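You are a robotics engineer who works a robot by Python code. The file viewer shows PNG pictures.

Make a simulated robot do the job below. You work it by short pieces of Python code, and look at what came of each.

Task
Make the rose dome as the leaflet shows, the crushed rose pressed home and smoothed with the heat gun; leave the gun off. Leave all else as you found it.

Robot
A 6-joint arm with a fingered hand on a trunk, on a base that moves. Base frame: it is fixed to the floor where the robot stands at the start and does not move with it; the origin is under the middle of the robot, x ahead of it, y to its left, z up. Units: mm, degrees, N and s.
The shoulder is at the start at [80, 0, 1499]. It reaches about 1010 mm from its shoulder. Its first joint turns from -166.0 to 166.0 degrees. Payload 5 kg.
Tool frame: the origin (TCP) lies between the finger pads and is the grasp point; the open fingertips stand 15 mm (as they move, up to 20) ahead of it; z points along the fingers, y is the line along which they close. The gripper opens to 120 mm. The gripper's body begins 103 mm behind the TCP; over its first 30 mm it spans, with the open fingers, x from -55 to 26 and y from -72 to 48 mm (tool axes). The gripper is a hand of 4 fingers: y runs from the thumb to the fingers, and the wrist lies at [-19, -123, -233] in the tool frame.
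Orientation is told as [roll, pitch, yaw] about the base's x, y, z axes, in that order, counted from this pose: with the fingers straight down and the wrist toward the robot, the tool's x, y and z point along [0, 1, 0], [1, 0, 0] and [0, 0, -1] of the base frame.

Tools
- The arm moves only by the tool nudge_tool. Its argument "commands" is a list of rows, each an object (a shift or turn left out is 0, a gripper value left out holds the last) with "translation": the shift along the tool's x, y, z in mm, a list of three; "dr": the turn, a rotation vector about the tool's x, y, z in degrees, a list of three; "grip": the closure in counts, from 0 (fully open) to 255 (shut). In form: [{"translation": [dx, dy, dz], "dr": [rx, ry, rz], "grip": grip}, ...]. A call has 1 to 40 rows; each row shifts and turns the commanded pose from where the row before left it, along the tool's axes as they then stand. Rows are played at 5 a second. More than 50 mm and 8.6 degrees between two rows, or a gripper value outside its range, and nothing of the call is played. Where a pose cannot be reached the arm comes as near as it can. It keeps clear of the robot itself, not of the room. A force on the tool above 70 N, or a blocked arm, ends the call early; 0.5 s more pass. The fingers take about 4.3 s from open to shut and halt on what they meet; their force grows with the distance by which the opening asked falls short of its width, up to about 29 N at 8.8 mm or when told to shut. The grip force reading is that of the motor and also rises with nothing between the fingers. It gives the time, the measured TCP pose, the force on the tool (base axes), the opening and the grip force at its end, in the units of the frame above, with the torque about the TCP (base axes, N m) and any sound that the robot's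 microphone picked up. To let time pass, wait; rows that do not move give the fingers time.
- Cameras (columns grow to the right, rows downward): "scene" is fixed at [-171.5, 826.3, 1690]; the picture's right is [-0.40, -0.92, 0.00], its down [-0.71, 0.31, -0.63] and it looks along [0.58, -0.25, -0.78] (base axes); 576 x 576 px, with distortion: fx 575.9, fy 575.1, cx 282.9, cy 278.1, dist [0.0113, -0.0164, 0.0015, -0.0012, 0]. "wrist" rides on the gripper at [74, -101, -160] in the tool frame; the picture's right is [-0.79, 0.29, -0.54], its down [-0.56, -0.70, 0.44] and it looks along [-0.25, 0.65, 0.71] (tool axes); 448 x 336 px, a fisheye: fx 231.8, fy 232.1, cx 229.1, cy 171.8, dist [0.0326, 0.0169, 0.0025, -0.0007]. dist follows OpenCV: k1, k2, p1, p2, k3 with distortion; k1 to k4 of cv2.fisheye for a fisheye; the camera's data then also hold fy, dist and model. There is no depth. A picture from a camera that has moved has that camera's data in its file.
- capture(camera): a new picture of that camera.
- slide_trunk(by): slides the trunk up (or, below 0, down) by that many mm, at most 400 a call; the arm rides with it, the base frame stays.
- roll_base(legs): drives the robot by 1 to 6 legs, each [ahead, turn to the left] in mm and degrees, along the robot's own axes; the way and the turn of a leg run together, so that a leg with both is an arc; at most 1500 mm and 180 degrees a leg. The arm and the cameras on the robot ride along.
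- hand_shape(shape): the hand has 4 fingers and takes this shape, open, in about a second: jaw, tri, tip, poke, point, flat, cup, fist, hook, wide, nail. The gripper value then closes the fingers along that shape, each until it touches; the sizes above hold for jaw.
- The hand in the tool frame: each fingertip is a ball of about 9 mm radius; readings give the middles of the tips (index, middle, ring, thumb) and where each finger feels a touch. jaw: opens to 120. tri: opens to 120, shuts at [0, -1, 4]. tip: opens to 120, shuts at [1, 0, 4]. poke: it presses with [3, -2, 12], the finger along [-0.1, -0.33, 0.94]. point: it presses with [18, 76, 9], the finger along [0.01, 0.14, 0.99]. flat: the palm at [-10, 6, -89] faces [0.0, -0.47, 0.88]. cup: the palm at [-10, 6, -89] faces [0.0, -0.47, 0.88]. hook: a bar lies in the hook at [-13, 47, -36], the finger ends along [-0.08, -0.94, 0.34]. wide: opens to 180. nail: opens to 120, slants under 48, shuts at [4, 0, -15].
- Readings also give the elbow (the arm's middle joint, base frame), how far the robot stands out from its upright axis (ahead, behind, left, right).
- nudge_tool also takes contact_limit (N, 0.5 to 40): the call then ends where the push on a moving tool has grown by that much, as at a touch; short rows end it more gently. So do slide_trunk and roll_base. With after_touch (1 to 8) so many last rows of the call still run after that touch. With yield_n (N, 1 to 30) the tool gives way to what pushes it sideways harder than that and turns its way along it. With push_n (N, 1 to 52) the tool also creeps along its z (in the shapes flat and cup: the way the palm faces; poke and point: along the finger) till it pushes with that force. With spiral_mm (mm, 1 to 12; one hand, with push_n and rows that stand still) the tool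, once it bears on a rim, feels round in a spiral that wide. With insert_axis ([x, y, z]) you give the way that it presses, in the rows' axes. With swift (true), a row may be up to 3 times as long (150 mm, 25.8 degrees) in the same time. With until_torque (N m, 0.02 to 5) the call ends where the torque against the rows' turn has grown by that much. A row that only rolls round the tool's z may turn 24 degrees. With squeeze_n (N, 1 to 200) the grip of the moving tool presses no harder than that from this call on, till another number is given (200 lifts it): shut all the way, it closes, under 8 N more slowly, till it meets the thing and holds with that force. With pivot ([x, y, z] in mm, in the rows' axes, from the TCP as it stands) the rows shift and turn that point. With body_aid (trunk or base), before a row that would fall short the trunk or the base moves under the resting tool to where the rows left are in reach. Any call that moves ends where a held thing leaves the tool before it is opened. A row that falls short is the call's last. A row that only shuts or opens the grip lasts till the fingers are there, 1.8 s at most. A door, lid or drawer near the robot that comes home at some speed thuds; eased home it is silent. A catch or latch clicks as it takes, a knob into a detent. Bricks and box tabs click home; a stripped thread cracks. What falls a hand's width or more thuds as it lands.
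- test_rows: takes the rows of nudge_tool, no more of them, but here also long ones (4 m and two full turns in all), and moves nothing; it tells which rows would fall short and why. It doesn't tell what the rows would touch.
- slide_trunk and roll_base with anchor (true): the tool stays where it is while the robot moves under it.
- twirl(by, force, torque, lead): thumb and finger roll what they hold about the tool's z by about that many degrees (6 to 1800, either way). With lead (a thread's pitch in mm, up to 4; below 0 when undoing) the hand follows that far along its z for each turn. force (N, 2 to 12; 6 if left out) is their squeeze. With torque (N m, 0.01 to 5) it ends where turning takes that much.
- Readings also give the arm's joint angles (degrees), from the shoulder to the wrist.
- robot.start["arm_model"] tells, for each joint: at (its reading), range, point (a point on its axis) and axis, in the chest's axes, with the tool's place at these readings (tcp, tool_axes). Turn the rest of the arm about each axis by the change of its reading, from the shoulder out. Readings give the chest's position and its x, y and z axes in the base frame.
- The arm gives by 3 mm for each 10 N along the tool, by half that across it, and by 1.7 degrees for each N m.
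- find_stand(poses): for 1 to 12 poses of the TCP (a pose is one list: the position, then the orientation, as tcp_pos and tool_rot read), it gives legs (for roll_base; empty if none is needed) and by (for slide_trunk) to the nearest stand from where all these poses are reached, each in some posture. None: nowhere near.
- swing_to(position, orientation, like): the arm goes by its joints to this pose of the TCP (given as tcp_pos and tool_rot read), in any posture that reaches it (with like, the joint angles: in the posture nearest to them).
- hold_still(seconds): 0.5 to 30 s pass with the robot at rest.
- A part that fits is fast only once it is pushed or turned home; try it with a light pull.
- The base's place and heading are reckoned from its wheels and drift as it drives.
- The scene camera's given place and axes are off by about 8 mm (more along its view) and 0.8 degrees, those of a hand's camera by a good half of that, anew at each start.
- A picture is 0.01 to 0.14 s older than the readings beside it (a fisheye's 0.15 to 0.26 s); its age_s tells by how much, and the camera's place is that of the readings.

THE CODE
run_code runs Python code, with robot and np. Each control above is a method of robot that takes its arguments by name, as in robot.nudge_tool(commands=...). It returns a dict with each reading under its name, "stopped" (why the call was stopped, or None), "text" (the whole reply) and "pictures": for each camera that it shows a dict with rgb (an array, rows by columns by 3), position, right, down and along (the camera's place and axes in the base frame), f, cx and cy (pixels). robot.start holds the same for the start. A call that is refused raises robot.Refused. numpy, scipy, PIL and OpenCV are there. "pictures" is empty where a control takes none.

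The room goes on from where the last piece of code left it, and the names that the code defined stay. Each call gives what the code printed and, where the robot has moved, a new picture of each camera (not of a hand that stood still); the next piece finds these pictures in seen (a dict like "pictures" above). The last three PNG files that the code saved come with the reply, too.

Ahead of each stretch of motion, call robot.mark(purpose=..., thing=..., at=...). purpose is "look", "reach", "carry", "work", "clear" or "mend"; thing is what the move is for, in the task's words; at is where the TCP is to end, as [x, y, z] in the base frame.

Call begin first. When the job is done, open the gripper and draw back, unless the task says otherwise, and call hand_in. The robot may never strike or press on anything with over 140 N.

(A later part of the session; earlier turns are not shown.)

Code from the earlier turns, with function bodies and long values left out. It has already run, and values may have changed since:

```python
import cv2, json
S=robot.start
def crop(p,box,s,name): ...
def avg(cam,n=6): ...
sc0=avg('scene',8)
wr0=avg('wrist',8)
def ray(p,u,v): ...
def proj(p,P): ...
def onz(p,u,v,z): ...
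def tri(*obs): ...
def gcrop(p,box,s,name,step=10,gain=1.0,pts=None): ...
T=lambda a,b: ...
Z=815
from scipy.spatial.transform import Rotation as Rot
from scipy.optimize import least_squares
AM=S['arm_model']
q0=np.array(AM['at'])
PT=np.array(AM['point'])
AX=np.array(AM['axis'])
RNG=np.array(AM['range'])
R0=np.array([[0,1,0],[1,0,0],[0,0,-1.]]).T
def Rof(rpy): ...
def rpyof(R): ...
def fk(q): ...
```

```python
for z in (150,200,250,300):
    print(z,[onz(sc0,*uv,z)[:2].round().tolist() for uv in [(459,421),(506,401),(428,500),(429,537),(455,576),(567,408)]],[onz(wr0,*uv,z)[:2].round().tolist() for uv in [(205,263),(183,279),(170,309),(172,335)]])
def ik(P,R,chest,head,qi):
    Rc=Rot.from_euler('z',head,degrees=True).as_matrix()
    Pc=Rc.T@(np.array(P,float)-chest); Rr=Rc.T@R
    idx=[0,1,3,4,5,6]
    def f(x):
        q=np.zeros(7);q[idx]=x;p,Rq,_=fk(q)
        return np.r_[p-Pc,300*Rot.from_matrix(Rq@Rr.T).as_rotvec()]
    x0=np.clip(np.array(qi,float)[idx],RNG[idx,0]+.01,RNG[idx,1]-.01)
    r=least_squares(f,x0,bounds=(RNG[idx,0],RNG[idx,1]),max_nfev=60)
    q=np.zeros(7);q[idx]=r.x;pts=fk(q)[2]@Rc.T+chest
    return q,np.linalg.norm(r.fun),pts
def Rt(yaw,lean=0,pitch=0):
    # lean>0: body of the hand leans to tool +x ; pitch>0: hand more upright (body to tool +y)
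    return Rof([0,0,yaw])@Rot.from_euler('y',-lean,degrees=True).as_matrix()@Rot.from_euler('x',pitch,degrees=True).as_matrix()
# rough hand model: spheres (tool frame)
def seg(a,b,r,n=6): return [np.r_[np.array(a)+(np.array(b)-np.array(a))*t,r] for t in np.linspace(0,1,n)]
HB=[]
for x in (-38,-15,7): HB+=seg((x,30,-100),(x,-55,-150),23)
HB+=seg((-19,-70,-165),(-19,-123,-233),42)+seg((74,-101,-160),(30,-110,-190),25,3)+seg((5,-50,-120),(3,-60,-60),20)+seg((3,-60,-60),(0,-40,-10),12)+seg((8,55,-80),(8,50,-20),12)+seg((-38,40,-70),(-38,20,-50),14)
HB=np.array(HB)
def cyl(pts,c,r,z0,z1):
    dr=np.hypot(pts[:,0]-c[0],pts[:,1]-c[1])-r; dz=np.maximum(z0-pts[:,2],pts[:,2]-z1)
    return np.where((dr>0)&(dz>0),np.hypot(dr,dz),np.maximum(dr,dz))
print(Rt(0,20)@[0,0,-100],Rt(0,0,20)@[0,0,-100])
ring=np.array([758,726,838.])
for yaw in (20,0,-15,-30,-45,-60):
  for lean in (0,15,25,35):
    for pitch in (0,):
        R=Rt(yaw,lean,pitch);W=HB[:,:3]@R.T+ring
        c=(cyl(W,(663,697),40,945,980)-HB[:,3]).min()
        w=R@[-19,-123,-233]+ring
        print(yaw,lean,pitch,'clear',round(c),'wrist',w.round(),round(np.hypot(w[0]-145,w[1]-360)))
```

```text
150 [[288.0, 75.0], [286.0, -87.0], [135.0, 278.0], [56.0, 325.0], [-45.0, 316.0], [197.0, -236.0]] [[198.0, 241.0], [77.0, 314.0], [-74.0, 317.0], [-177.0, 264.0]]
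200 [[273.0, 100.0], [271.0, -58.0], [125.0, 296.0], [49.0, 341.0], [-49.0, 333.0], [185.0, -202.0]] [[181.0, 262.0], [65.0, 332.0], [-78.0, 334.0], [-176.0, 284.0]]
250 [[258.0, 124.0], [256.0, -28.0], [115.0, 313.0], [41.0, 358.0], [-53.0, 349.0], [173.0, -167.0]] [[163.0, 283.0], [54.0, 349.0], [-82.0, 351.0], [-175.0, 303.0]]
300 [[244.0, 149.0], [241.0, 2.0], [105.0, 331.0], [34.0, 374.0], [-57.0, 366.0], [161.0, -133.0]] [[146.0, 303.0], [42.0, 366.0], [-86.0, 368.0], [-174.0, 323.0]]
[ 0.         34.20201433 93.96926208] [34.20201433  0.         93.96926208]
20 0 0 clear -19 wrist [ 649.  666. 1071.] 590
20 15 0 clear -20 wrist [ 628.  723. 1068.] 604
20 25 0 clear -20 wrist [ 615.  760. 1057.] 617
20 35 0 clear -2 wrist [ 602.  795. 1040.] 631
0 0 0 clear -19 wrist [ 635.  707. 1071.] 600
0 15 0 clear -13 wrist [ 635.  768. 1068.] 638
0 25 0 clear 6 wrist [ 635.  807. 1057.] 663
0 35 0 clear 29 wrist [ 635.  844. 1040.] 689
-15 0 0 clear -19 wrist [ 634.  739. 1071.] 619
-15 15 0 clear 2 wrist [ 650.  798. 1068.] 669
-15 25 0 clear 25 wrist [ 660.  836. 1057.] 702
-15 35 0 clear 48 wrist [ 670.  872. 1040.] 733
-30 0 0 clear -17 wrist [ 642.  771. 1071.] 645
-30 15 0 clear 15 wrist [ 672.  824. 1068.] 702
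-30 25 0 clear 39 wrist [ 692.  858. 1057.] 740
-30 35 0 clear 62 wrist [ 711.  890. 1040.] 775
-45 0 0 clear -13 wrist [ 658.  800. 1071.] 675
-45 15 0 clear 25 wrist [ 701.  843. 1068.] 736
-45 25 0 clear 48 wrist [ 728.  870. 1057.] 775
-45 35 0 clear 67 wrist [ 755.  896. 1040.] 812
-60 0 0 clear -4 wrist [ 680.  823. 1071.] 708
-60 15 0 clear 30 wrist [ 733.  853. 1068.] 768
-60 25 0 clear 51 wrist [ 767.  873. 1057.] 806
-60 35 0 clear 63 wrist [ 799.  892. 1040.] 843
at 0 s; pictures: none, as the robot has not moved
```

```python
from scipy.interpolate import PchipInterpolator
from scipy.spatial.transform import Slerp
ST={'r':S}
def cur(): r=ST['r']; return np.array(r['tcp_pos'],float),Rof(r['tool_rot'])
def keep(r,show=True):
    ST['r']=r
    if show:
        skip=('chest axes','stands out','elbow','trunk travel')
        print(' | '.join(l for l in r['text'].split('\n') if not l.startswith(skip)),'| stopped:',r['stopped'])
    return r
def path(wps,vmax=45,wmax=7.8,start=None,blend=40,acc=14):
    P0,Rs=start or cur()
    Ps=[P0];RR=[Rs]
    for P,R in wps: Ps.append(np.array(P,float));RR.append(RR[-1] if R is None else R)
    Ps=np.array(Ps);rot=Rot.from_matrix(np.array(RR))
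    L=[max(np.linalg.norm(Ps[i+1]-Ps[i]),np.degrees((rot[i].inv()*rot[i+1]).magnitude())*vmax/wmax,1e-3) for i in range(len(Ps)-1)]
    s=np.r_[0,np.cumsum(L)];sl=Slerp(s,rot)
    lin=lambda t:np.array([np.interp(t,s,Ps[:,k]) for k in range(3)])
    def pos(t):
        for i in range(1,len(s)-1):
            b=min(blend,L[i-1]/2,L[i]/2)
            if abs(t-s[i])<b:
                u=(t-s[i]+b)/(2*b);return (1-u)**2*lin(s[i]-b)+2*u*(1-u)*Ps[i]+u*u*lin(s[i]+b)
        return lin(t)
    n=1
    while True:
        v=np.array([min(vmax,acc*(i+1),acc*(n-i)) for i in range(n)],float)
        if v.sum()>=s[-1]:break
        n+=1
    ts=np.minimum(np.cumsum(v)*s[-1]/v.sum(),s[-1])
    return [(P0,Rs)]+[(pos(t),sl(t).as_matrix()) for t in ts]
def rows(pp,grip=None):
    out=[]
    for (Pa,Ra),(Pb,Rb) in zip(pp[:-1],pp[1:]):
        r={'translation':(Ra.T@(Pb-Pa)).round(3).tolist(),'dr':np.degrees(Rot.from_matrix(Ra.T@Rb).as_rotvec()).round(4).tolist()}
        if grip is not None: r['grip']=int(grip)
        out.append(r)
    return out
def go(wps,grip=None,vmax=45,wmax=7.8,blend=40,acc=14,show=True,**kw):
    rw=rows(path(wps,vmax,wmax,None,blend,acc),grip)
    assert len(rw)<=40,len(rw)
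    return keep(robot.nudge_tool(commands=rw,**kw),show)
def sim(wps,chest=None,head=None,q=None,start=None,every=2,**kw):
    r=ST['r'];chest=np.array(r['chest position']) if chest is None else np.array(chest,float)
    head=r['robot x, y, heading'][2] if head is None else head
    q=r['joint angles'] if q is None else q
    pp=path(wps,start=start,**kw)
    for i,(P,R) in enumerate(pp):
        q,e,pts=ik(P,R,chest,head,q)
        if i%every==0 or i==len(pp)-1 or e>3: print(i,P.round(),'q',q[[0,1,3,4,5,6]].round(),'err',round(e,1),'elbow',pts[3].round(),'wrist',pts[5].round())
    return q,pp[-1]
def test(wps,**kw): print(robot.test_rows(commands=rows(path(wps,**kw)))['text'])
np.set_printoptions(suppress=True,linewidth=200)
A=[((520,650,1100),Rt(8,10))]
q,e=sim(A);test(A)
for c,h in [((0,0),45),((0,0),88),((5,150),88),((11,304),88),((20,330),48),((50,345),7)]:
    q,er,pts=ik(*e,np.array([*c,1499]),h,q);print(c,h,q.round(),round(er,1))
q,e=sim([((750,742,1050),Rt(-12,23))],chest=(50,345,1499),head=7,q=q,start=e)
```

```text
0 [ -58.  594. 1016.] q [-114.   40.   63.  -37. -115.  102.] err 0.0 elbow [ -40.  265. 1212.] wrist [-181.  575. 1249.]
2 [ -18.  598. 1022.] q [-111.   38.   67.  -38. -115.   97.] err 0.0 elbow [ -21.  264. 1204.] wrist [-141.  580. 1255.]
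4 [  63.  606. 1034.] q [-103.   36.   72.  -40. -113.   86.] err 0.0 elbow [  17.  266. 1195.] wrist [ -60.  591. 1267.]
6 [ 147.  614. 1046.] q [ -95.   37.   74.  -40. -111.   77.] err 0.0 elbow [  54.  272. 1196.] wrist [  24.  603. 1279.]
8 [ 231.  622. 1058.] q [ -87.   39.   72.  -39. -107.   69.] err 0.0 elbow [  93.  283. 1205.] wrist [ 108.  614. 1291.]
10 [ 315.  630. 1070.] q [ -80.   42.   67.  -38. -102.   62.] err 0.0 elbow [ 133.  298. 1225.] wrist [ 192.  626. 1303.]
12 [ 399.  638. 1082.] q [-73.  48.  58. -37. -95.  57.] err 0.0 elbow [ 176.  315. 1258.] wrist [ 275.  637. 1316.]
14 [ 481.  646. 1094.] q [-67.  57.  42. -36. -86.  55.] err 0.0 elbow [ 222.  334. 1312.] wrist [ 356.  649. 1327.]
16 [ 520.  650. 1100.] q [-64.  65.  26. -36. -78.  56.] err 0.0 elbow [ 247.  347. 1364.] wrist [ 395.  654. 1333.]
every row is in reach
fingertips at the last pose, as now bent (base frame): [[586.0, 667.0, 1096.0], [590.0, 645.0, 1099.0], [593.0, 625.0, 1107.0], [451.0, 640.0, 1099.0]]
(0, 0) 45 [-15.  53.   0.  52. -34. -87.  45.] 0.0
(0, 0) 88 [ 32.  55.   0.  48. -33. -83.  43.] 0.0
(5, 150) 88 [ 40.  35.   0.  87. -30. -95.  26.] 0.0
(11, 304) 88 [  53.   22.    0.  110.  -24. -100.   13.] 0.0
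(20, 330) 48 [   9.   16.    0.  119.  -27. -104.   14.] 0.0
(50, 345) 7 [ -41.   14.    0.  122.  -31. -108.   19.] 0.0
0 [ 520.  650. 1100.] q [ -41.   14.  122.  -31. -108.   19.] err 0.0 elbow [ 221.  457. 1114.] wrist [ 395.  654. 1333.]
2 [ 557.  665. 1092.] q [ -40.   19.  113.  -33. -106.   22.] err 0.0 elbow [ 244.  479. 1127.] wrist [ 434.  685. 1324.]
4 [ 635.  696. 1075.] q [ -38.   30.   90.  -37. -101.   28.] err 0.0 elbow [ 297.  525. 1167.] wrist [ 516.  748. 1305.]
6 [ 713.  727. 1058.] q [-37.  45.  58. -40. -93.  40.] err 0.0 elbow [ 358.  574. 1241.] wrist [ 602.  810. 1283.]
8 [ 750.  742. 1050.] q [-36.  59.  29. -43. -83.  51.] err 0.0 elbow [ 399.  607. 1324.] wrist [ 645.  839. 1272.]
at 0 s; pictures: scene, wrist
```

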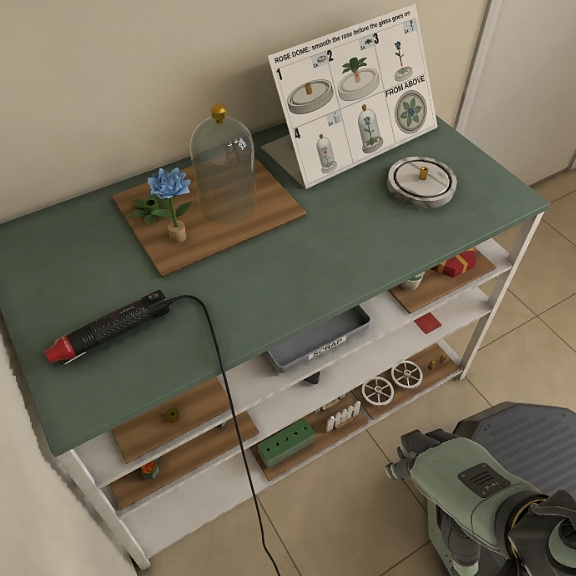

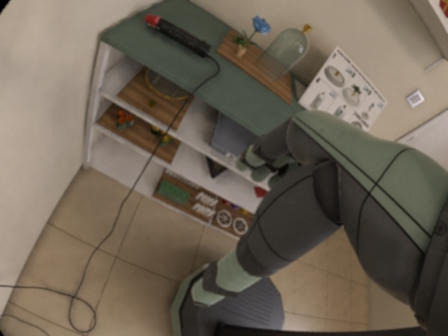

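```python
robot.mark(purpose="reach",thing="leaf ring",at=[490,640,1075])
r=go([((490,640,1075),Rt(5,10))])
sc1=avg('scene',6); wr1=avg('wrist',6); st1=r
gcrop(wr1,(0,0,448,336),2.6,'a.png',step=50,gain=1.2)
```

```text
time_s: 3.5 | tcp_pos: [489.2, 639.7, 1077.0] | tool_rot: [-9.7, 0.2, 4.8] | force: [-0.6, 0.5, 0.2] | wrist_torque: [-0.03, 0.0, -0.01] | finger_gap: 119.8 | grip_force: 0.0 | shape: jaw | fingertips: [[9.2, 67.5, 3.5], [-14.4, 69.3, 4.9], [-35.9, 69.7, 0.1], [0.0, -70.1, 2.0]] | joint angles: [-66.3, 58.8, 0.0, 35.8, -36.6, -84.0, 58.6] | joints allow a turn about the tool's z of: [0.0, -100.0] | robot x, y, heading: [-1.3, -0.8, -0.1] | chest position: [-0.2, 0.2, 1499.4] | stopped: None
at 4 s; pictures: scene, wrist, a.png
```

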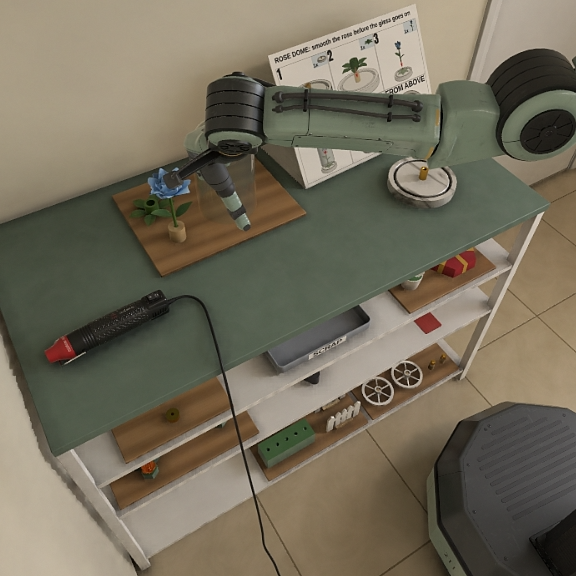

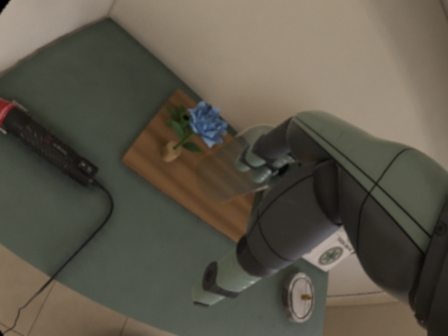

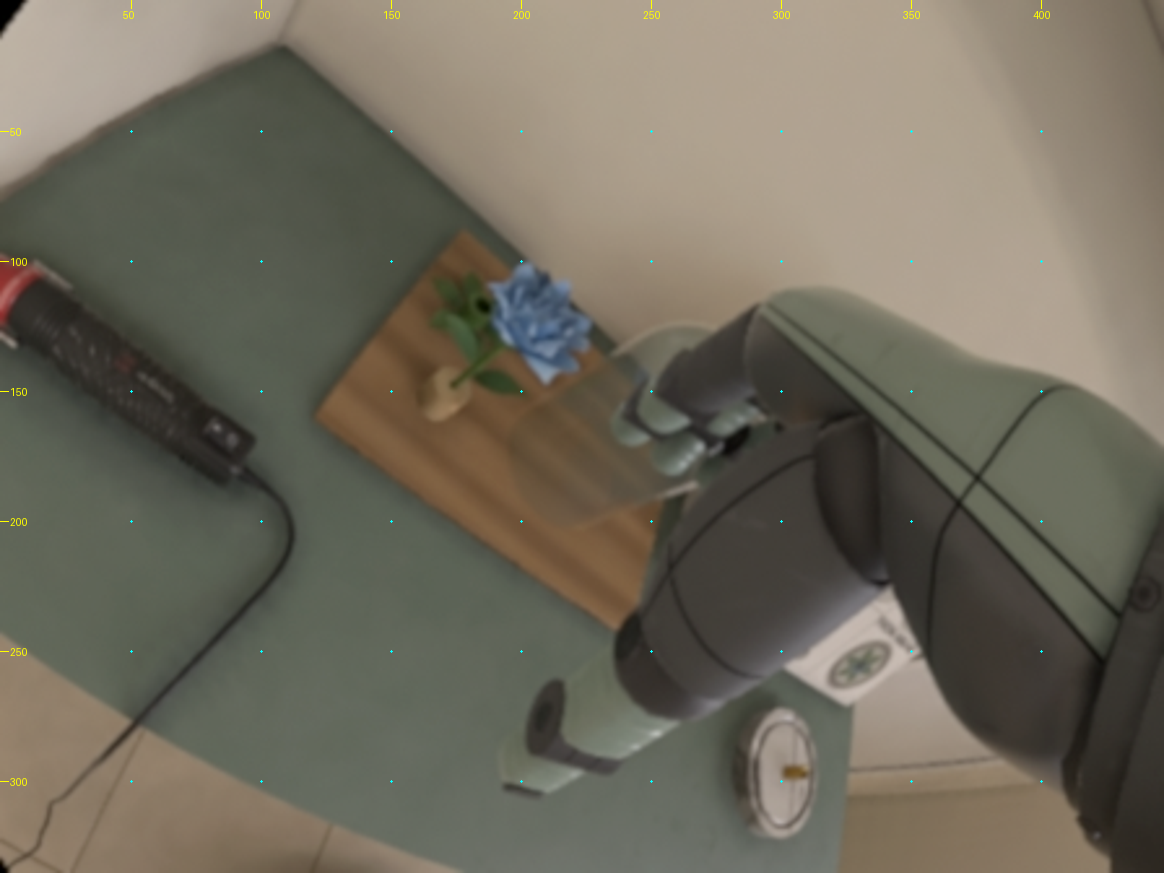

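```python
print(tri((sc0,161.5,276),(wr0,215.5,51),(wr1,120.5,159)))
print(tri((wr0,215.5,51),(wr1,120.5,159)))
print(tri((sc0,112,196),(wr0,230,28.5),(wr1,178,87.5)))
print(tri((wr0,230,28.5),(wr1,178,87.5)))
print(tri((sc0,423.8,168),(wr1,310,296.5)))
print(tri((sc0,150.3,202.3),(wr1,185.5,117)))
for z in (805,815):
  print([onz(wr1,*uv,z).round() for uv in [(0,242),(55,279),(127,317),(176,335)]])
print([onz(wr1,*uv,3).round() for uv in [(19,309),(14,325),(2,333)]])
print([onz(sc1,*uv,140)[:2].round().tolist() for uv in [(459,421),(506,401),(429,474),(428,535),(455,576)]])
gcrop(wr1,(0,80,130,210),8,'a.png',gain=1.6)
gcrop(wr1,(110,70,270,220),7,'b.png',gain=1.3)
gcrop(wr1,(260,220,370,336),8,'c.png',gain=1.2)
```

```text
(array([603.2, 755.6, 805.9]), [12.7, 5.5, 8.3])
(array([612.4, 755.2, 806.7]), [1.6, 1.6])
(array([858. , 790.7, 819.7]), [13.3, 4.1, 12.1])
(array([891.7, 792.2, 808.2]), [1.6, 1.6])
(array([629.4, 132.9, 849.9]), [9.3, 9.3])
(array([847.4, 718.6, 778.1]), [10.8, 10.8])
[array([356., 811., 805.]), array([368., 710., 805.]), array([382., 576., 805.]), array([396., 471., 805.])]
[array([357., 809., 815.]), array([368., 711., 815.]), array([382., 579., 815.]), array([396., 478., 815.])]
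[array([136., 720.,   3.]), array([ 65., 700.,   3.]), array([  4., 723.,   3.])]
[[291.0, 71.0], [289.0, -93.0], [195.0, 234.0], [63.0, 322.0], [-44.0, 313.0]]
at 4 s; pictures: a.png, b.png, c.png
```

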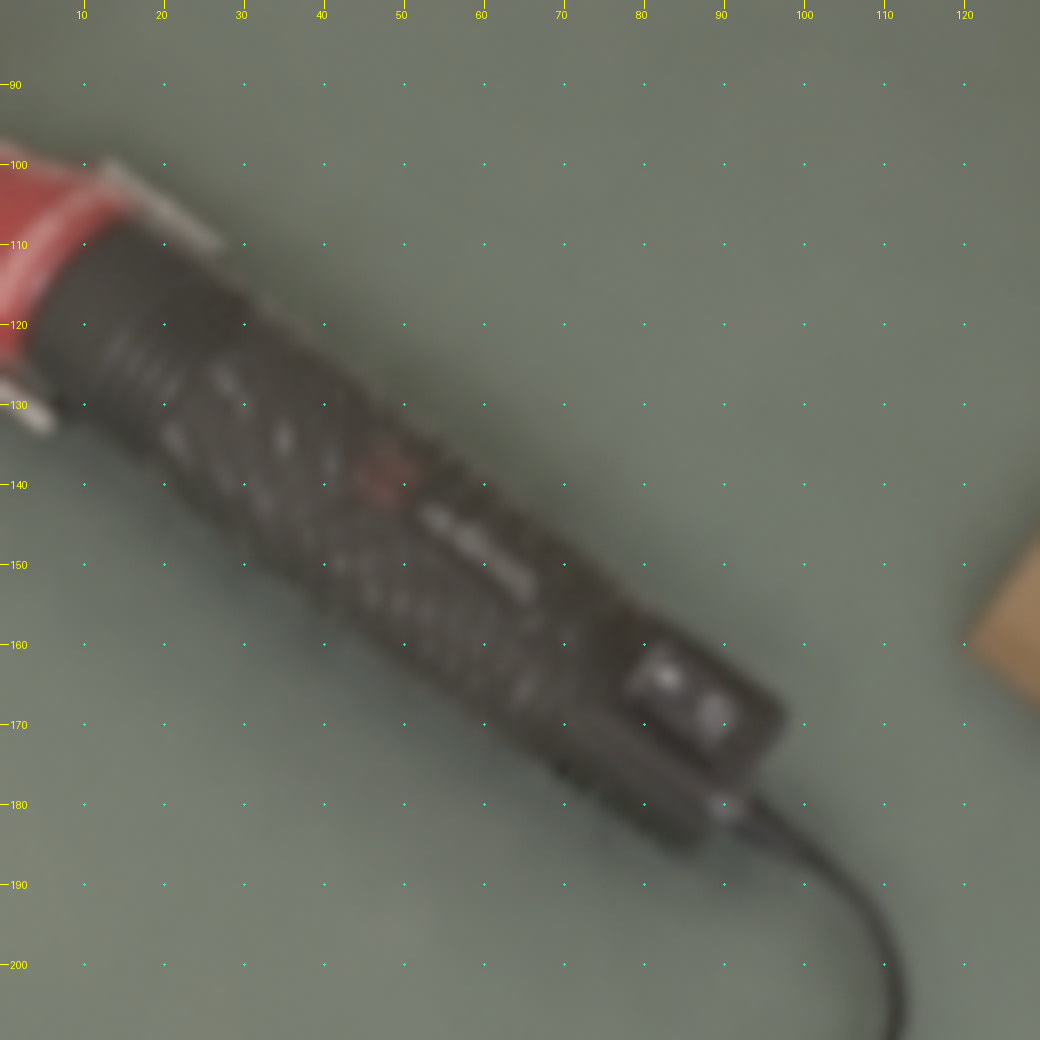

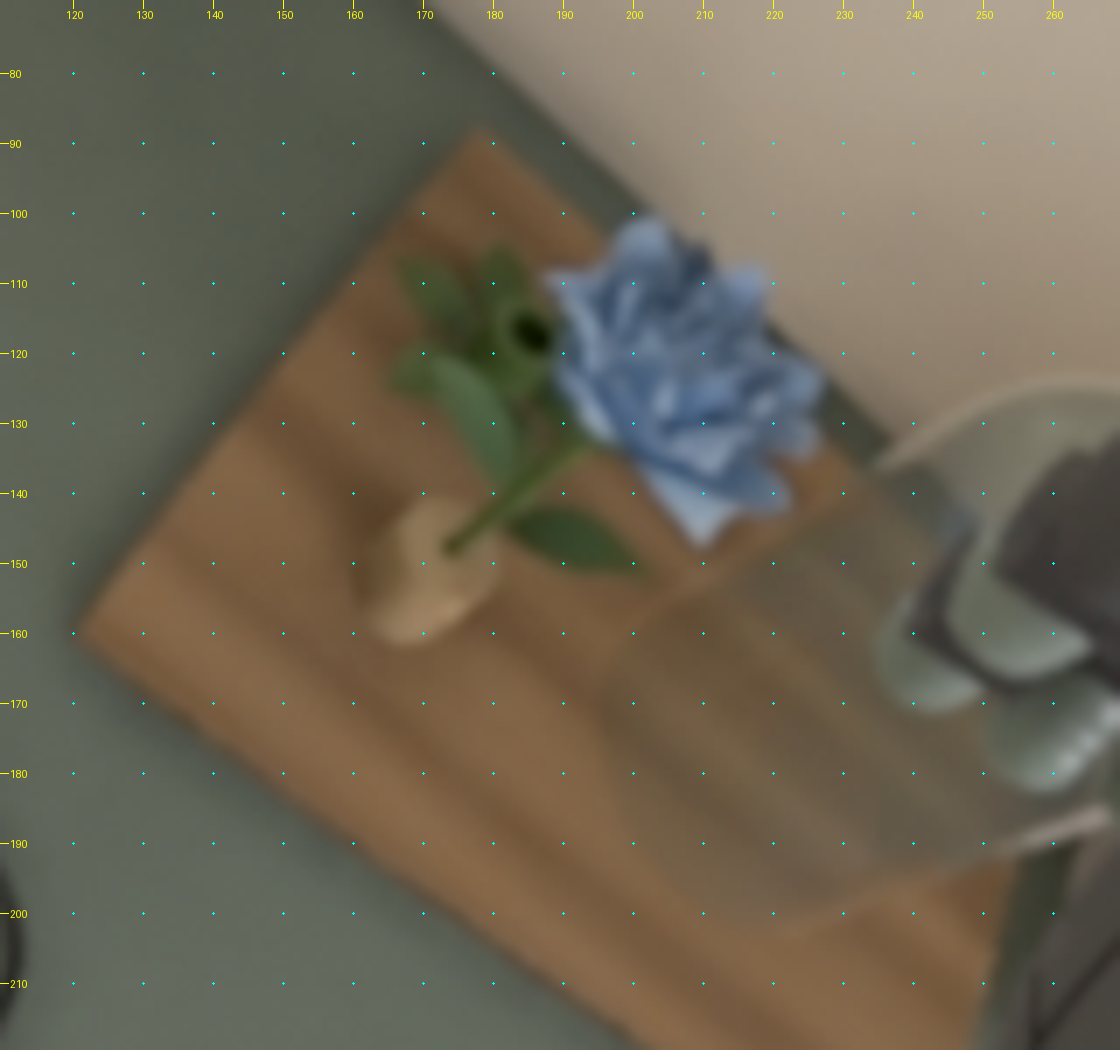

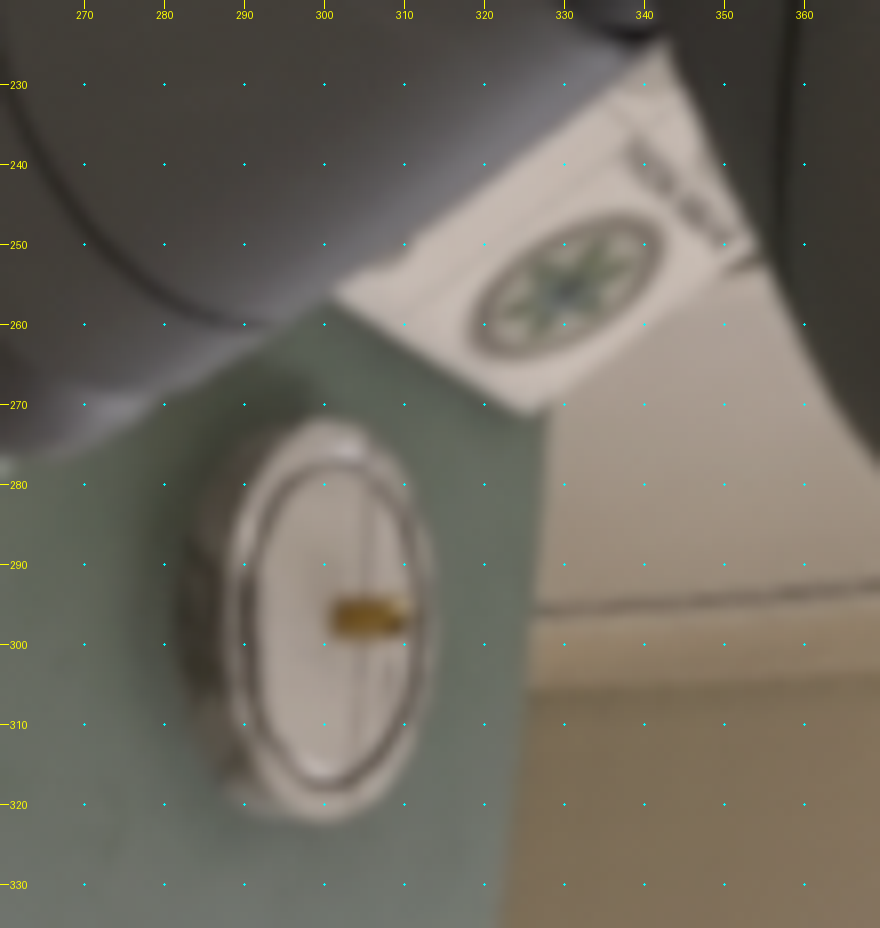

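```python
PICS={'sc':sc0,'w0':wr0,'w1':wr1}
EPOCH={'w0':0,'w1':0}   # 0: before the drive
OBS={
'bFL':{'sc':(161.5,275.5),'w0':(215.5,51),'w1':(120.3,160)},
'bBL':{'sc':(112,196),'w0':(230,28.5),'w1':(178,87.5)},
'bFR':{'sc':(305.5,212.5),'w0':(290.5,104.5)},
'tFL':{'sc':(54,452),'w0':(99,35)},
'lBL':{'sc':(305.5,188),'w0':(297.5,102)},
'lTL':{'sc':(268,55),'w0':(337,45.5)},
'lTR':{'sc':(415,4),'w0':(387,102)},
'lBR':{'sc':(437,127),'w1':(325.3,271.5)},
'lrose':{'sc':(410.7,111.5),'w1':(330.2,255.5)},
'knob':{'sc':(218.3,111),'w0':(306.5,27.5)},
'tube':{'sc':(423.8,168.2),'w1':(308.8,296.8)},
'ring':{'sc':(150.2,202.4),'w1':(185.4,116.9)},
'hold':{'sc':(175.5,225.5),'w1':(174.2,147.5)},
'swI':{'sc':(149.9,296.5),'w1':(82.8,164)},
'swO':{'sc':(156,294.4),'w1':(88.6,168.7)},
'logo':{'sc':(113.3,315.7),'w1':(47.8,139)},
}
def adj(p,x,kind):
    Rm=np.stack([p['right'],p['down'],p['along']],1)
    U,_,Vt=np.linalg.svd(Rm);Rm=U@Vt
    q=dict(p);q['position']=np.array(p['position'])+Rm@x[:3]
    Rm=Rm@Rot.from_rotvec(np.radians(x[3:6])).as_matrix()
    q['right'],q['down'],q['along']=Rm.T
    return q
def drift(p,d):
    Rz=Rot.from_euler('z',d[2],degrees=True).as_matrix();c=np.array([50,345,0.])
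    q=dict(p);q['position']=Rz@(p['position']-c)+c+[d[0],d[1],0]
    for k in('right','down','along'):q[k]=Rz@p[k]
    return q
CAL={'s':np.zeros(6),'w':np.zeros(6),'d':np.zeros(3),'n':{}}
def cam(name,C=None):
    C=C or CAL;p=PICS[name]
    if p['model']!='fisheye': return drift(adj(p,C['s'],0),C['d'])
    q=adj(p,C['w']+C['n'].get(name,0),0)
    return drift(q,C['d']) if EPOCH.get(name,1)==0 else q
def cal(p):
    return drift(adj(p,CAL['s'],0),CAL['d']) if p['model']!='fisheye' else adj(p,CAL['w'],0)
X={}
EXTRA=[lambda X,C:[(X['bFL'][2]-X['bBL'][2])/.5,(X['bFL'][2]-X['bFR'][2])/.5,(X['lBL'][2]-X['lBR'][2])/.5,(X['bFL'][2]-X['tFL'][2]-4)/3,(X['bFL'][2]-X['lBL'][2]-3)/3]]
def BA(sd=(1e-3,1e-3,1e-4),verbose=True):
    names=[n for n in OBS if len(OBS[n])>1];wn=[n for n in PICS if PICS[n]['model']=='fisheye' and any(n in o for o in OBS.values())]
    x0=np.r_[CAL['s'],CAL['w'],CAL['d'],np.concatenate([CAL['n'].get(n,np.zeros(6)) for n in wn]),np.concatenate([X[n] if n in X else tri(*[(cam(c),*uv[:2]) for c,uv in OBS[n].items()])[0] for n in names])]
    def un(x):
        C={'s':x[:6],'w':x[6:12],'d':x[12:15],'n':{n:x[15+6*i:21+6*i] for i,n in enumerate(wn)}}
        o=15+6*len(wn);return C,{n:x[o+3*i:o+3*i+3] for i,n in enumerate(names)}
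    def f(x,rep=False):
        C,XX=un(x);res=[C['s']/[8,8,14,.8,.8,.8],C['w']/[4,4,6,.45,.45,.45],C['d']/sd]+[C['n'][n]/[.4,.4,.4,.1,.1,.1] for n in wn]
        for c in PICS:
            ns=[n for n in names if c in OBS[n]]
            if not ns: continue
            e=proj(cam(c,C),[XX[n] for n in ns])-np.array([OBS[n][c][:2] for n in ns])
            sg=np.array([OBS[n][c][2] if len(OBS[n][c])>2 else .5 for n in ns])
            if rep: print(c,{n:v.round(1).tolist() for n,v in zip(ns,e) if np.abs(v).max()>.6})
            res.append((e/sg[:,None]).ravel())
        for g in EXTRA: res.append(np.ravel(g(XX,C)))
        return np.concatenate(res)
    r=least_squares(f,x0,loss='soft_l1',f_scale=2,x_scale='jac',max_nfev=40)
    C,XX=un(r.x);CAL.update(C);X.update(XX)
    sg=un(np.sqrt(np.diag(np.linalg.pinv(r.jac.T@r.jac))))
    if verbose:
        f(r.x,True);print('s',C['s'].round(2),'\nw',C['w'].round(2),sg[0]['w'].round(2),'\nd',C['d'].round(2))
        for n in names:print(n,XX[n].round(1),sg[1][n].round(1))
BA()
z=X['bFL'][2]-4
print([onz(cam('sc'),*uv,z).round() for uv in [(54,452),(549,203)]],onz(cam('sc'),143,568,0).round(),onz(cam('sc'),462,379,0).round())
print([onz(cam('w1'),*uv,z).round() for uv in [(0,242),(55,279),(127,317),(176,335)]])
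print([onz(cam('w1'),*uv,3).round() for uv in [(19,309),(14,325),(2,333)]],onz(cam('sc'),277,575,3))
print([onz(cam('sc'),*uv,200)[:2].round().tolist() for uv in [(459,421),(506,401),(429,474),(428,535),(455,576)]])
```

```text
sc {}
w0 {}
w1 {}
s [  4.53   2.23 -15.98   0.68  -0.33   0.35] 
w [-0.65 -1.33  2.55 -0.16 -0.31 -0.09] [3.77 3.76 5.84 0.22 0.27 0.23] 
d [ 0.  0. -0.]
bFL [611.5 757.2 800.6] [5.6 4.6 6.4]
bBL [892.5 795.3 800.6] [7.  5.1 6.4]
bFR [659.  410.5 800.6] [6.4 5.7 6.4]
tFL [ 321.4 1022.2  795. ] [5.7 4.6 6.4]
lBL [737.1 373.8 796.9] [6.8 5.8 6.7]
lTL [ 883.5  399.9 1062.1] [8.6 6.1 7.4]
lTR [ 959.3  -12.2 1059.3] [11.   9.6  8.6]
lBR [812.7 -39.1 796.9] [8.1 8.7 6.7]
lrose [835.6  36.4 850.5] [8.6 8.3 7.4]
knob [ 758.7  558.4 1044.5] [7.3 5.2 6.8]
tube [640.9 120.2 842.2] [7.1 7.  6.7]
ring [816.3 722.5 816.3] [22.5  5.1 21.2]
hold [711.3 693.4 827. ] [12.4  5.  13.9]
swI [533.2 795.3 842.1] [5.7 4.4 6.6]
swO [535.6 783.2 839.4] [5.8 4.5 6.7]
logo [521.6 868.9 836.3] [5.6 4.5 6.1]
[array([ 321., 1022.,  797.]), array([ 465., -111.,  797.])] [ 335. 1027.    0.] [471. -97.   0.]
[array([355., 813., 797.]), array([367., 711., 797.]), array([382., 574., 797.]), array([396., 468., 797.])]
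[array([130., 722.,   3.]), array([ 59., 701.,   3.]), array([ -2., 724.,   3.])] [172.50800696 702.81985161   3.        ]
[[286.0, 97.0], [283.0, -62.0], [192.0, 256.0], [63.0, 342.0], [-40.0, 333.0]]
at 4 s; pictures: none, as the robot has not moved
```

```python
robot.mark(purpose="reach",thing="leaf ring",at=[490,640,1075])
r=keep(robot.roll_base(legs=[[0,83.5],[296,0],[68,-76]],anchor=True))
sc2=avg('scene',6); wr2=avg('wrist',6); st2=r
gcrop(wr2,(0,0,448,336),2.6,'a.png',step=50,gain=1.2,pts=proj(cal(wr2),list(X.values())))
```

```text
time_s: 32.7 | tcp_pos: [475.5, 637.9, 1075.6] | tool_rot: [-9.9, -0.2, 4.9] | force: [0.3, 0.1, -1.0] | wrist_torque: [0.0, -0.02, 0.02] | finger_gap: 119.8 | grip_force: 0.0 | shape: jaw | fingertips: [[9.2, 67.5, 3.5], [-14.4, 69.3, 4.9], [-35.9, 69.7, 0.1], [0.0, -70.1, 2.0]] | joint angles: [-49.2, 7.5, 0.0, 126.3, -36.3, -110.0, 27.4] | robot x, y, heading: [66.5, 341.6, 6.4] | chest position: [66.1, 337.5, 1499.1] | stopped: None
at 33 s; pictures: scene, wrist, a.png
```

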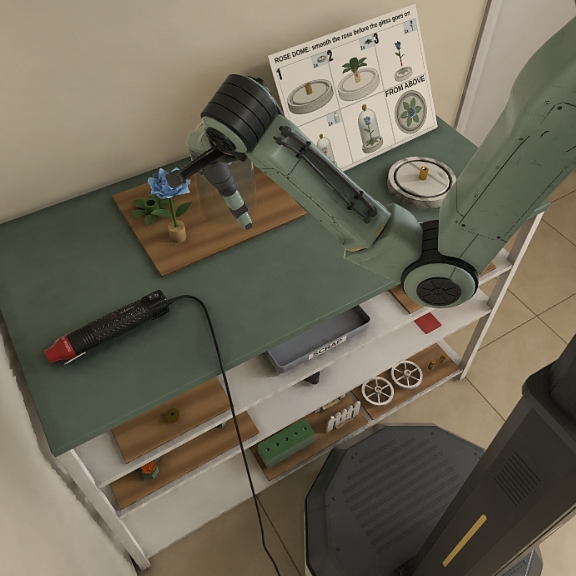

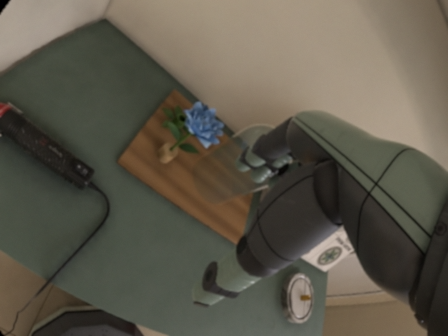

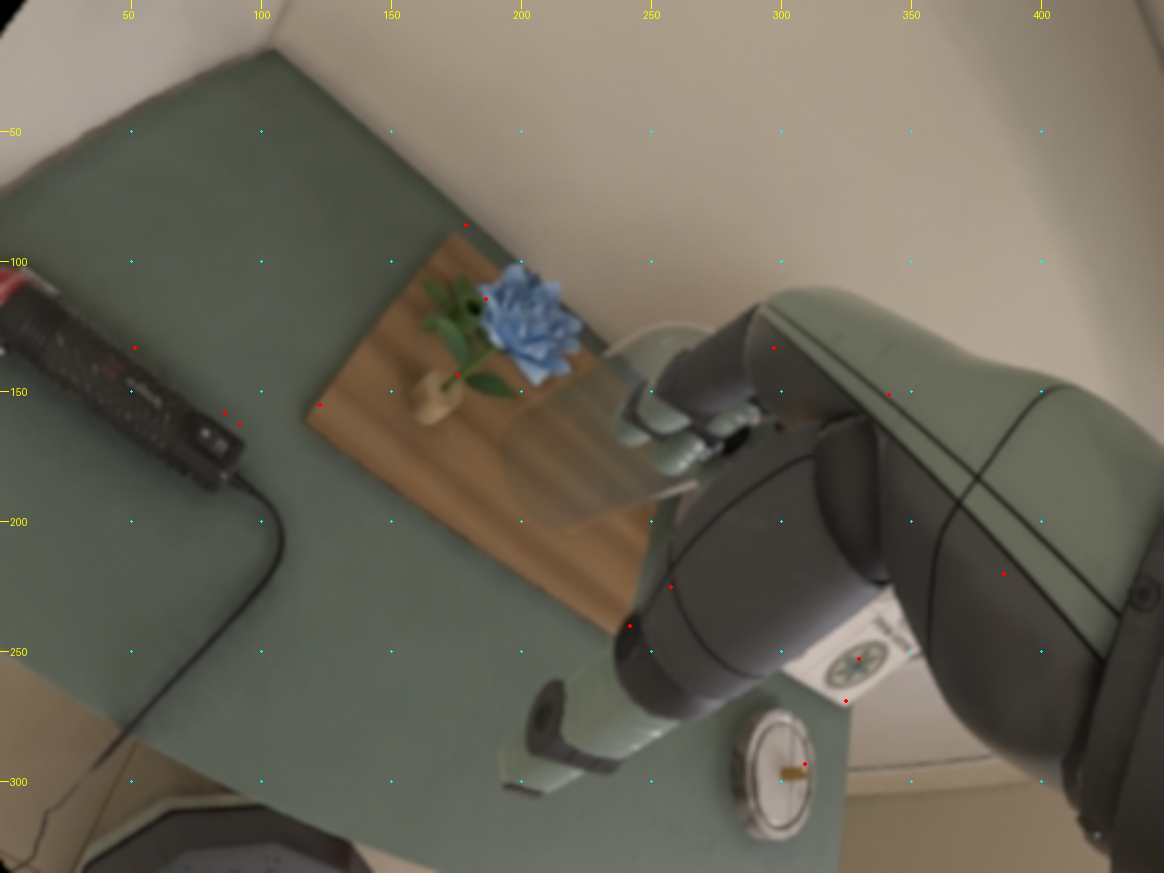

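```python
def track(pa,pb,uv,guess=None,win=15):
    a=cv2.cvtColor(pa['rgb'],cv2.COLOR_RGB2GRAY);b=cv2.cvtColor(pb['rgb'],cv2.COLOR_RGB2GRAY)
    from scipy.ndimage import map_coordinates
    h=win//2;g=np.mgrid[-h:h+1,-h:h+1]
    def patch(p,c): return np.stack([map_coordinates(p['rgb'][:,:,k].astype(float),[g[0]+c[1],g[1]+c[0]],order=1) for k in range(3)])
    A=patch(pa,uv);A=A/A.mean()
    def f(c): B=patch(pb,c);return (B/B.mean()-A).ravel()
    g0=np.array(guess if guess is not None else uv,float)
    best=min([g0+[i,j] for i in range(-6,7,2) for j in range(-6,7,2)],key=lambda c:np.sum(f(c)**2))
    return tuple(least_squares(f,best+.01,diff_step=1e-3).x.round(2))
PICS['w2']=wr2
for n,o in OBS.items():
    if 'w1' in o: o['w2']=track(wr1,wr2,o['w1'],win=9)
SD=(20,20,1.5)
BA(SD)
zb=X['bFL'][2]
print('holder bottom',onz(cam('sc'),177.5,236.5,zb),'ring',onz(cam('sc'),150.2,202.4,zb+26),onz(cam('sc'),152,209.5,zb))
```

```text
sc {}
w0 {}
w1 {}
w2 {}
s [  4.14   2.1  -15.52   0.64  -0.31   0.36] 
w [-0.57 -1.26  2.58 -0.16 -0.35 -0.07] [3.74 3.73 5.84 0.22 0.27 0.22] 
d [-15.24  -5.52   0.56]
bFL [591.9 757.3 800.5] [5.5 4.5 6.2]
bBL [871.8 798.1 800.5] [6.6 4.9 6.3]
bFR [642.3 411.3 800.5] [6.2 5.5 6.2]
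tFL [ 299.3 1019.4  795. ] [5.6 4.6 6.2]
lBL [720.4 375.5 796.9] [6.5 5.7 6.5]
lTL [ 866.9  402.8 1061.6] [8.4 6.  7.2]
lTR [ 946.6   -8.4 1058.6] [10.7  9.4  8.5]
lBR [799.9 -36.3 796.9] [7.6 8.4 6.5]
lrose [823.2  38.5 849.3] [7.9 7.9 6.9]
knob [ 740.6  559.9 1044.2] [7.2 5.  6.7]
tube [627.5 120.5 841.3] [6.7 6.8 6.3]
ring [786.7 725.3 824.6] [18.5  4.8 17.7]
hold [689.  694.9 829.8] [10.6  4.8 12.1]
swI [513.8 794.5 841.1] [5.6 4.4 6.3]
swO [516.  782.6 838.9] [5.6 4.4 6.4]
logo [500.9 868.  836. ] [5.5 4.4 5.9]
holder bottom [684.90875427 696.33645133 800.4676124 ] ring [784.69656682 725.57638401 826.4676124 ] [789.52851102 725.0899095  800.4676124 ]
at 33 s; pictures: none, as the robot has not moved
```

```python
robot.mark(purpose="reach",thing="leaf ring",at=[787,725,822])
keep(robot.hand_shape(shape='tip'))
RG=Rt(-9,24)
A=[((782,735,1150),RG)]
sim(A);test(A)
r=go(A,grip=135)
sc3=avg('scene',6); wr3=avg('wrist',6)
gcrop(wr3,(0,0,448,336),2.6,'a.png',step=50,gain=1.2,pts=proj(cal(wr3),list(X.values())))
gcrop(sc3,(50,0,300,200),4,'b.png',step=20,gain=1.4)
```

```text
time_s: 33.6 | tcp_pos: [475.3, 638.3, 1075.7] | tool_rot: [-9.9, -0.2, 4.9] | force: [-1.0, 0.3, -0.9] | wrist_torque: [-0.02, 0.02, 0.01] | finger_gap: 113.1 | grip_force: 0.0 | shape: tip | fingertips: [[1.4, 68.5, 3.8], [-12.8, -3.8, -49.7], [-33.0, -8.8, -62.1], [0.0, -70.1, 2.0]] | joint angles: [-49.2, 7.5, 0.0, 126.3, -36.3, -110.0, 27.5] | robot x, y, heading: [66.5, 341.6, 6.4] | chest position: [65.9, 337.7, 1499.1] | stopped: None
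0 [ 475.  638. 1076.] q [ -49.    8.  126.  -36. -110.   28.] err 0.0 elbow [ 197.  423. 1101.] wrist [ 350.  648. 1308.]
2 [ 512.  650. 1085.] q [ -47.   13.  120.  -37. -110.   26.] err 0.0 elbow [ 224.  451. 1112.] wrist [ 388.  671. 1317.]
4 [ 589.  674. 1103.] q [ -43.   25.  105.  -38. -109.   24.] err 0.0 elbow [ 280.  501. 1145.] wrist [ 467.  717. 1334.]
6 [ 668.  699. 1122.] q [ -39.   37.   86.  -40. -105.   26.] err 0.0 elbow [ 337.  544. 1197.] wrist [ 551.  764. 1350.]
8 [ 745.  723. 1141.] q [-37.  51.  60. -42. -98.  32.] err 0.0 elbow [ 393.  581. 1274.] wrist [ 633.  809. 1364.]
10 [ 782.  735. 1150.] q [-36.  61.  41. -42. -92.  38.] err 0.0 elbow [ 422.  600. 1337.] wrist [ 673.  830. 1371.]
every row is in reach
fingertips at the last pose, as now bent (base frame): [[849.0, 724.0, 1148.0], [780.0, 746.0, 1206.0], [773.0, 732.0, 1224.0], [713.0, 745.0, 1149.0]]
time_s: 36.5 | tcp_pos: [781.5, 734.9, 1150.5] | tool_rot: [-24.3, 0.1, -9.1] | force: [0.6, -1.1, 0.1] | wrist_torque: [-0.03, 0.04, -0.04] | finger_gap: 57.0 | grip_force: 0.1 | shape: tip | fingertips: [[-0.4, 36.5, 4.5], [-12.6, -3.4, -55.1], [-32.8, -8.3, -65.6], [1.0, -37.7, 3.0]] | joint angles: [-36.0, 61.1, 0.0, 41.6, -42.4, -92.7, 37.6] | joints allow a turn about the tool's z of: [10.0, -80.0] | robot x, y, heading: [66.5, 341.6, 6.4] | chest position: [66.3, 337.8, 1499.1] | stopped: None
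at 36 s; pictures: scene, wrist, a.png, b.png
```

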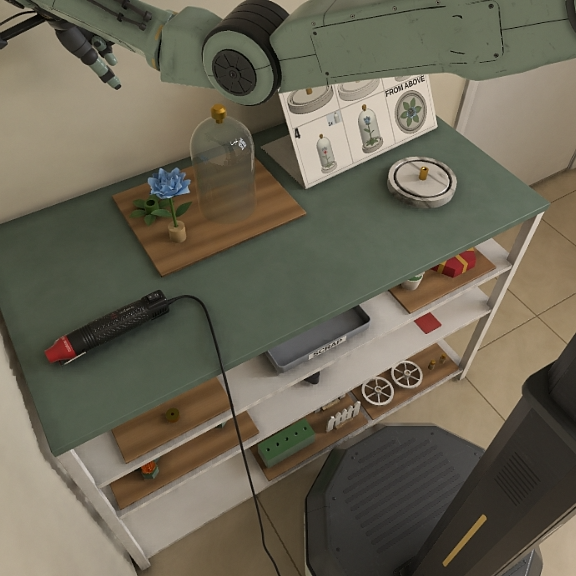

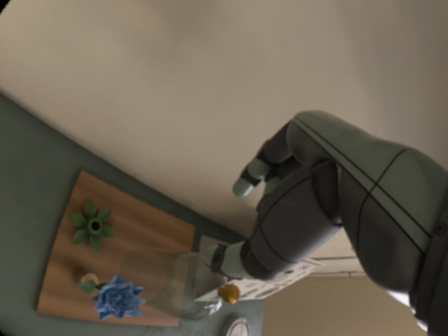

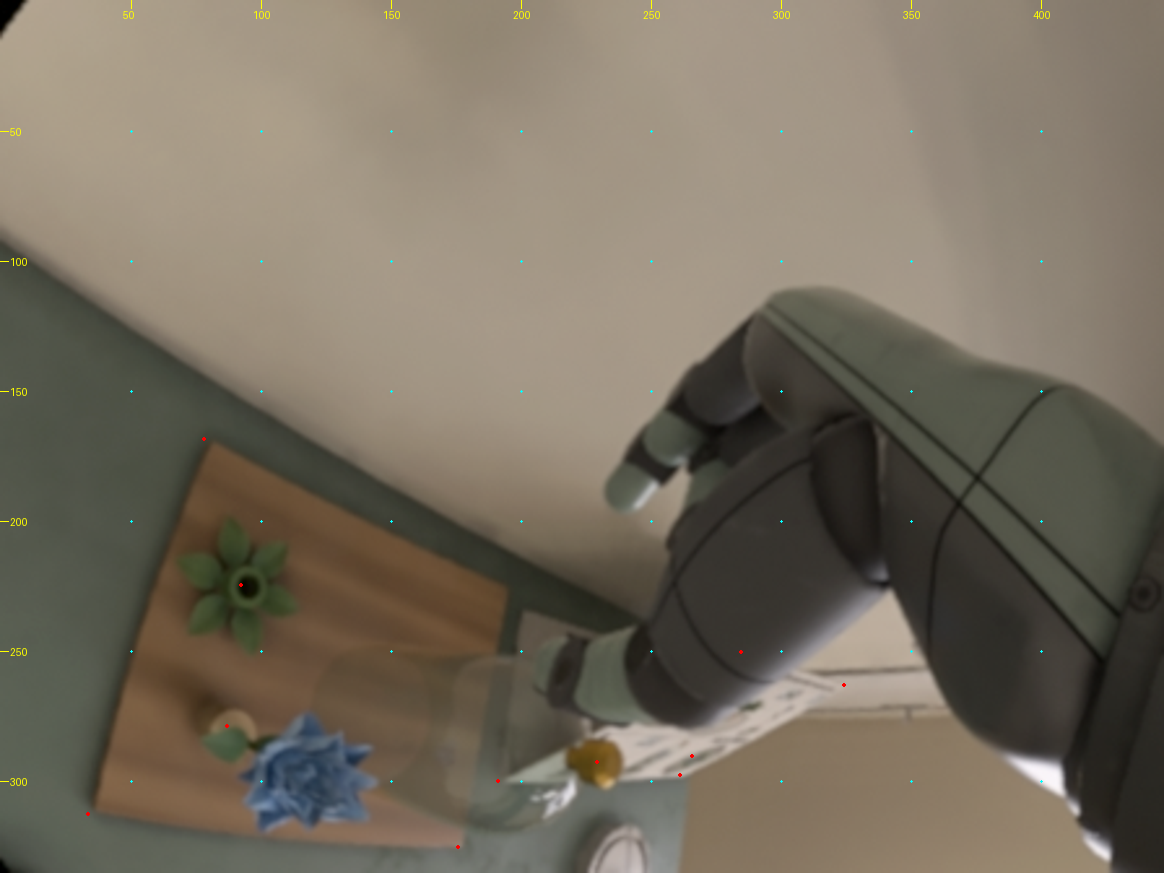

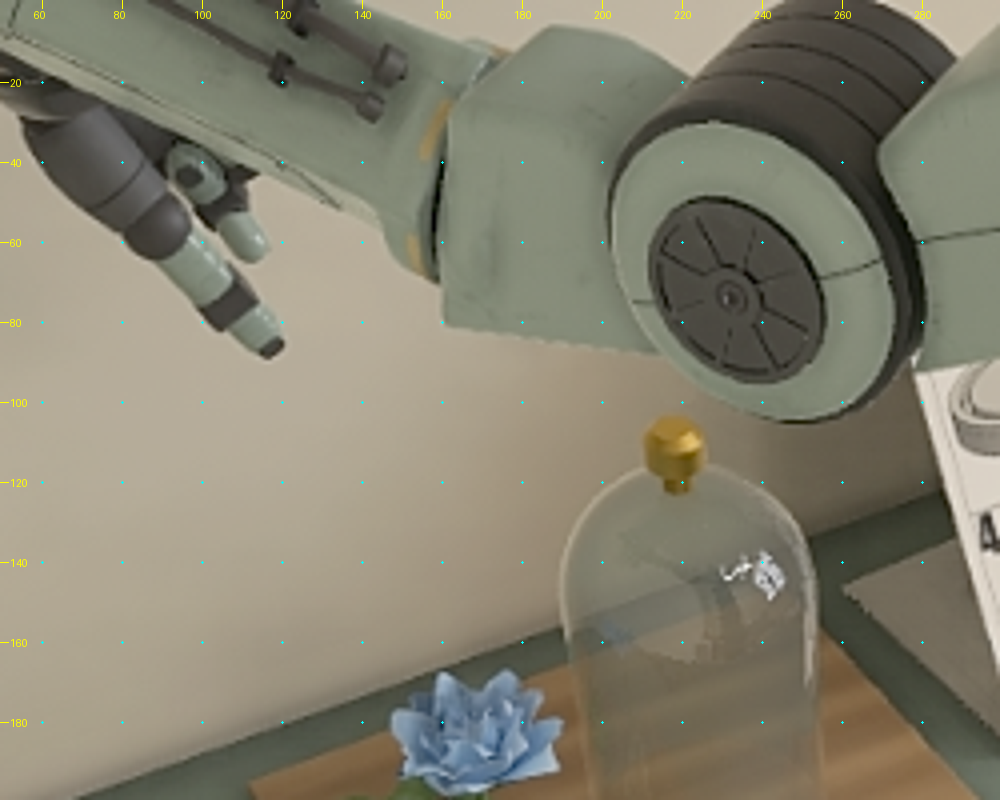

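```python
PICS['w3']=wr3
gcrop(wr3,(25,160,155,336),6.5,'a.png',gain=1.4)
gcrop(wr3,(150,210,340,336),6,'b.png',gain=1.4)
gcrop(sc0,(100,90,320,290),5,'c.png',gain=1.4)
```

```text
at 36 s; pictures: a.png, b.png, c.png
```

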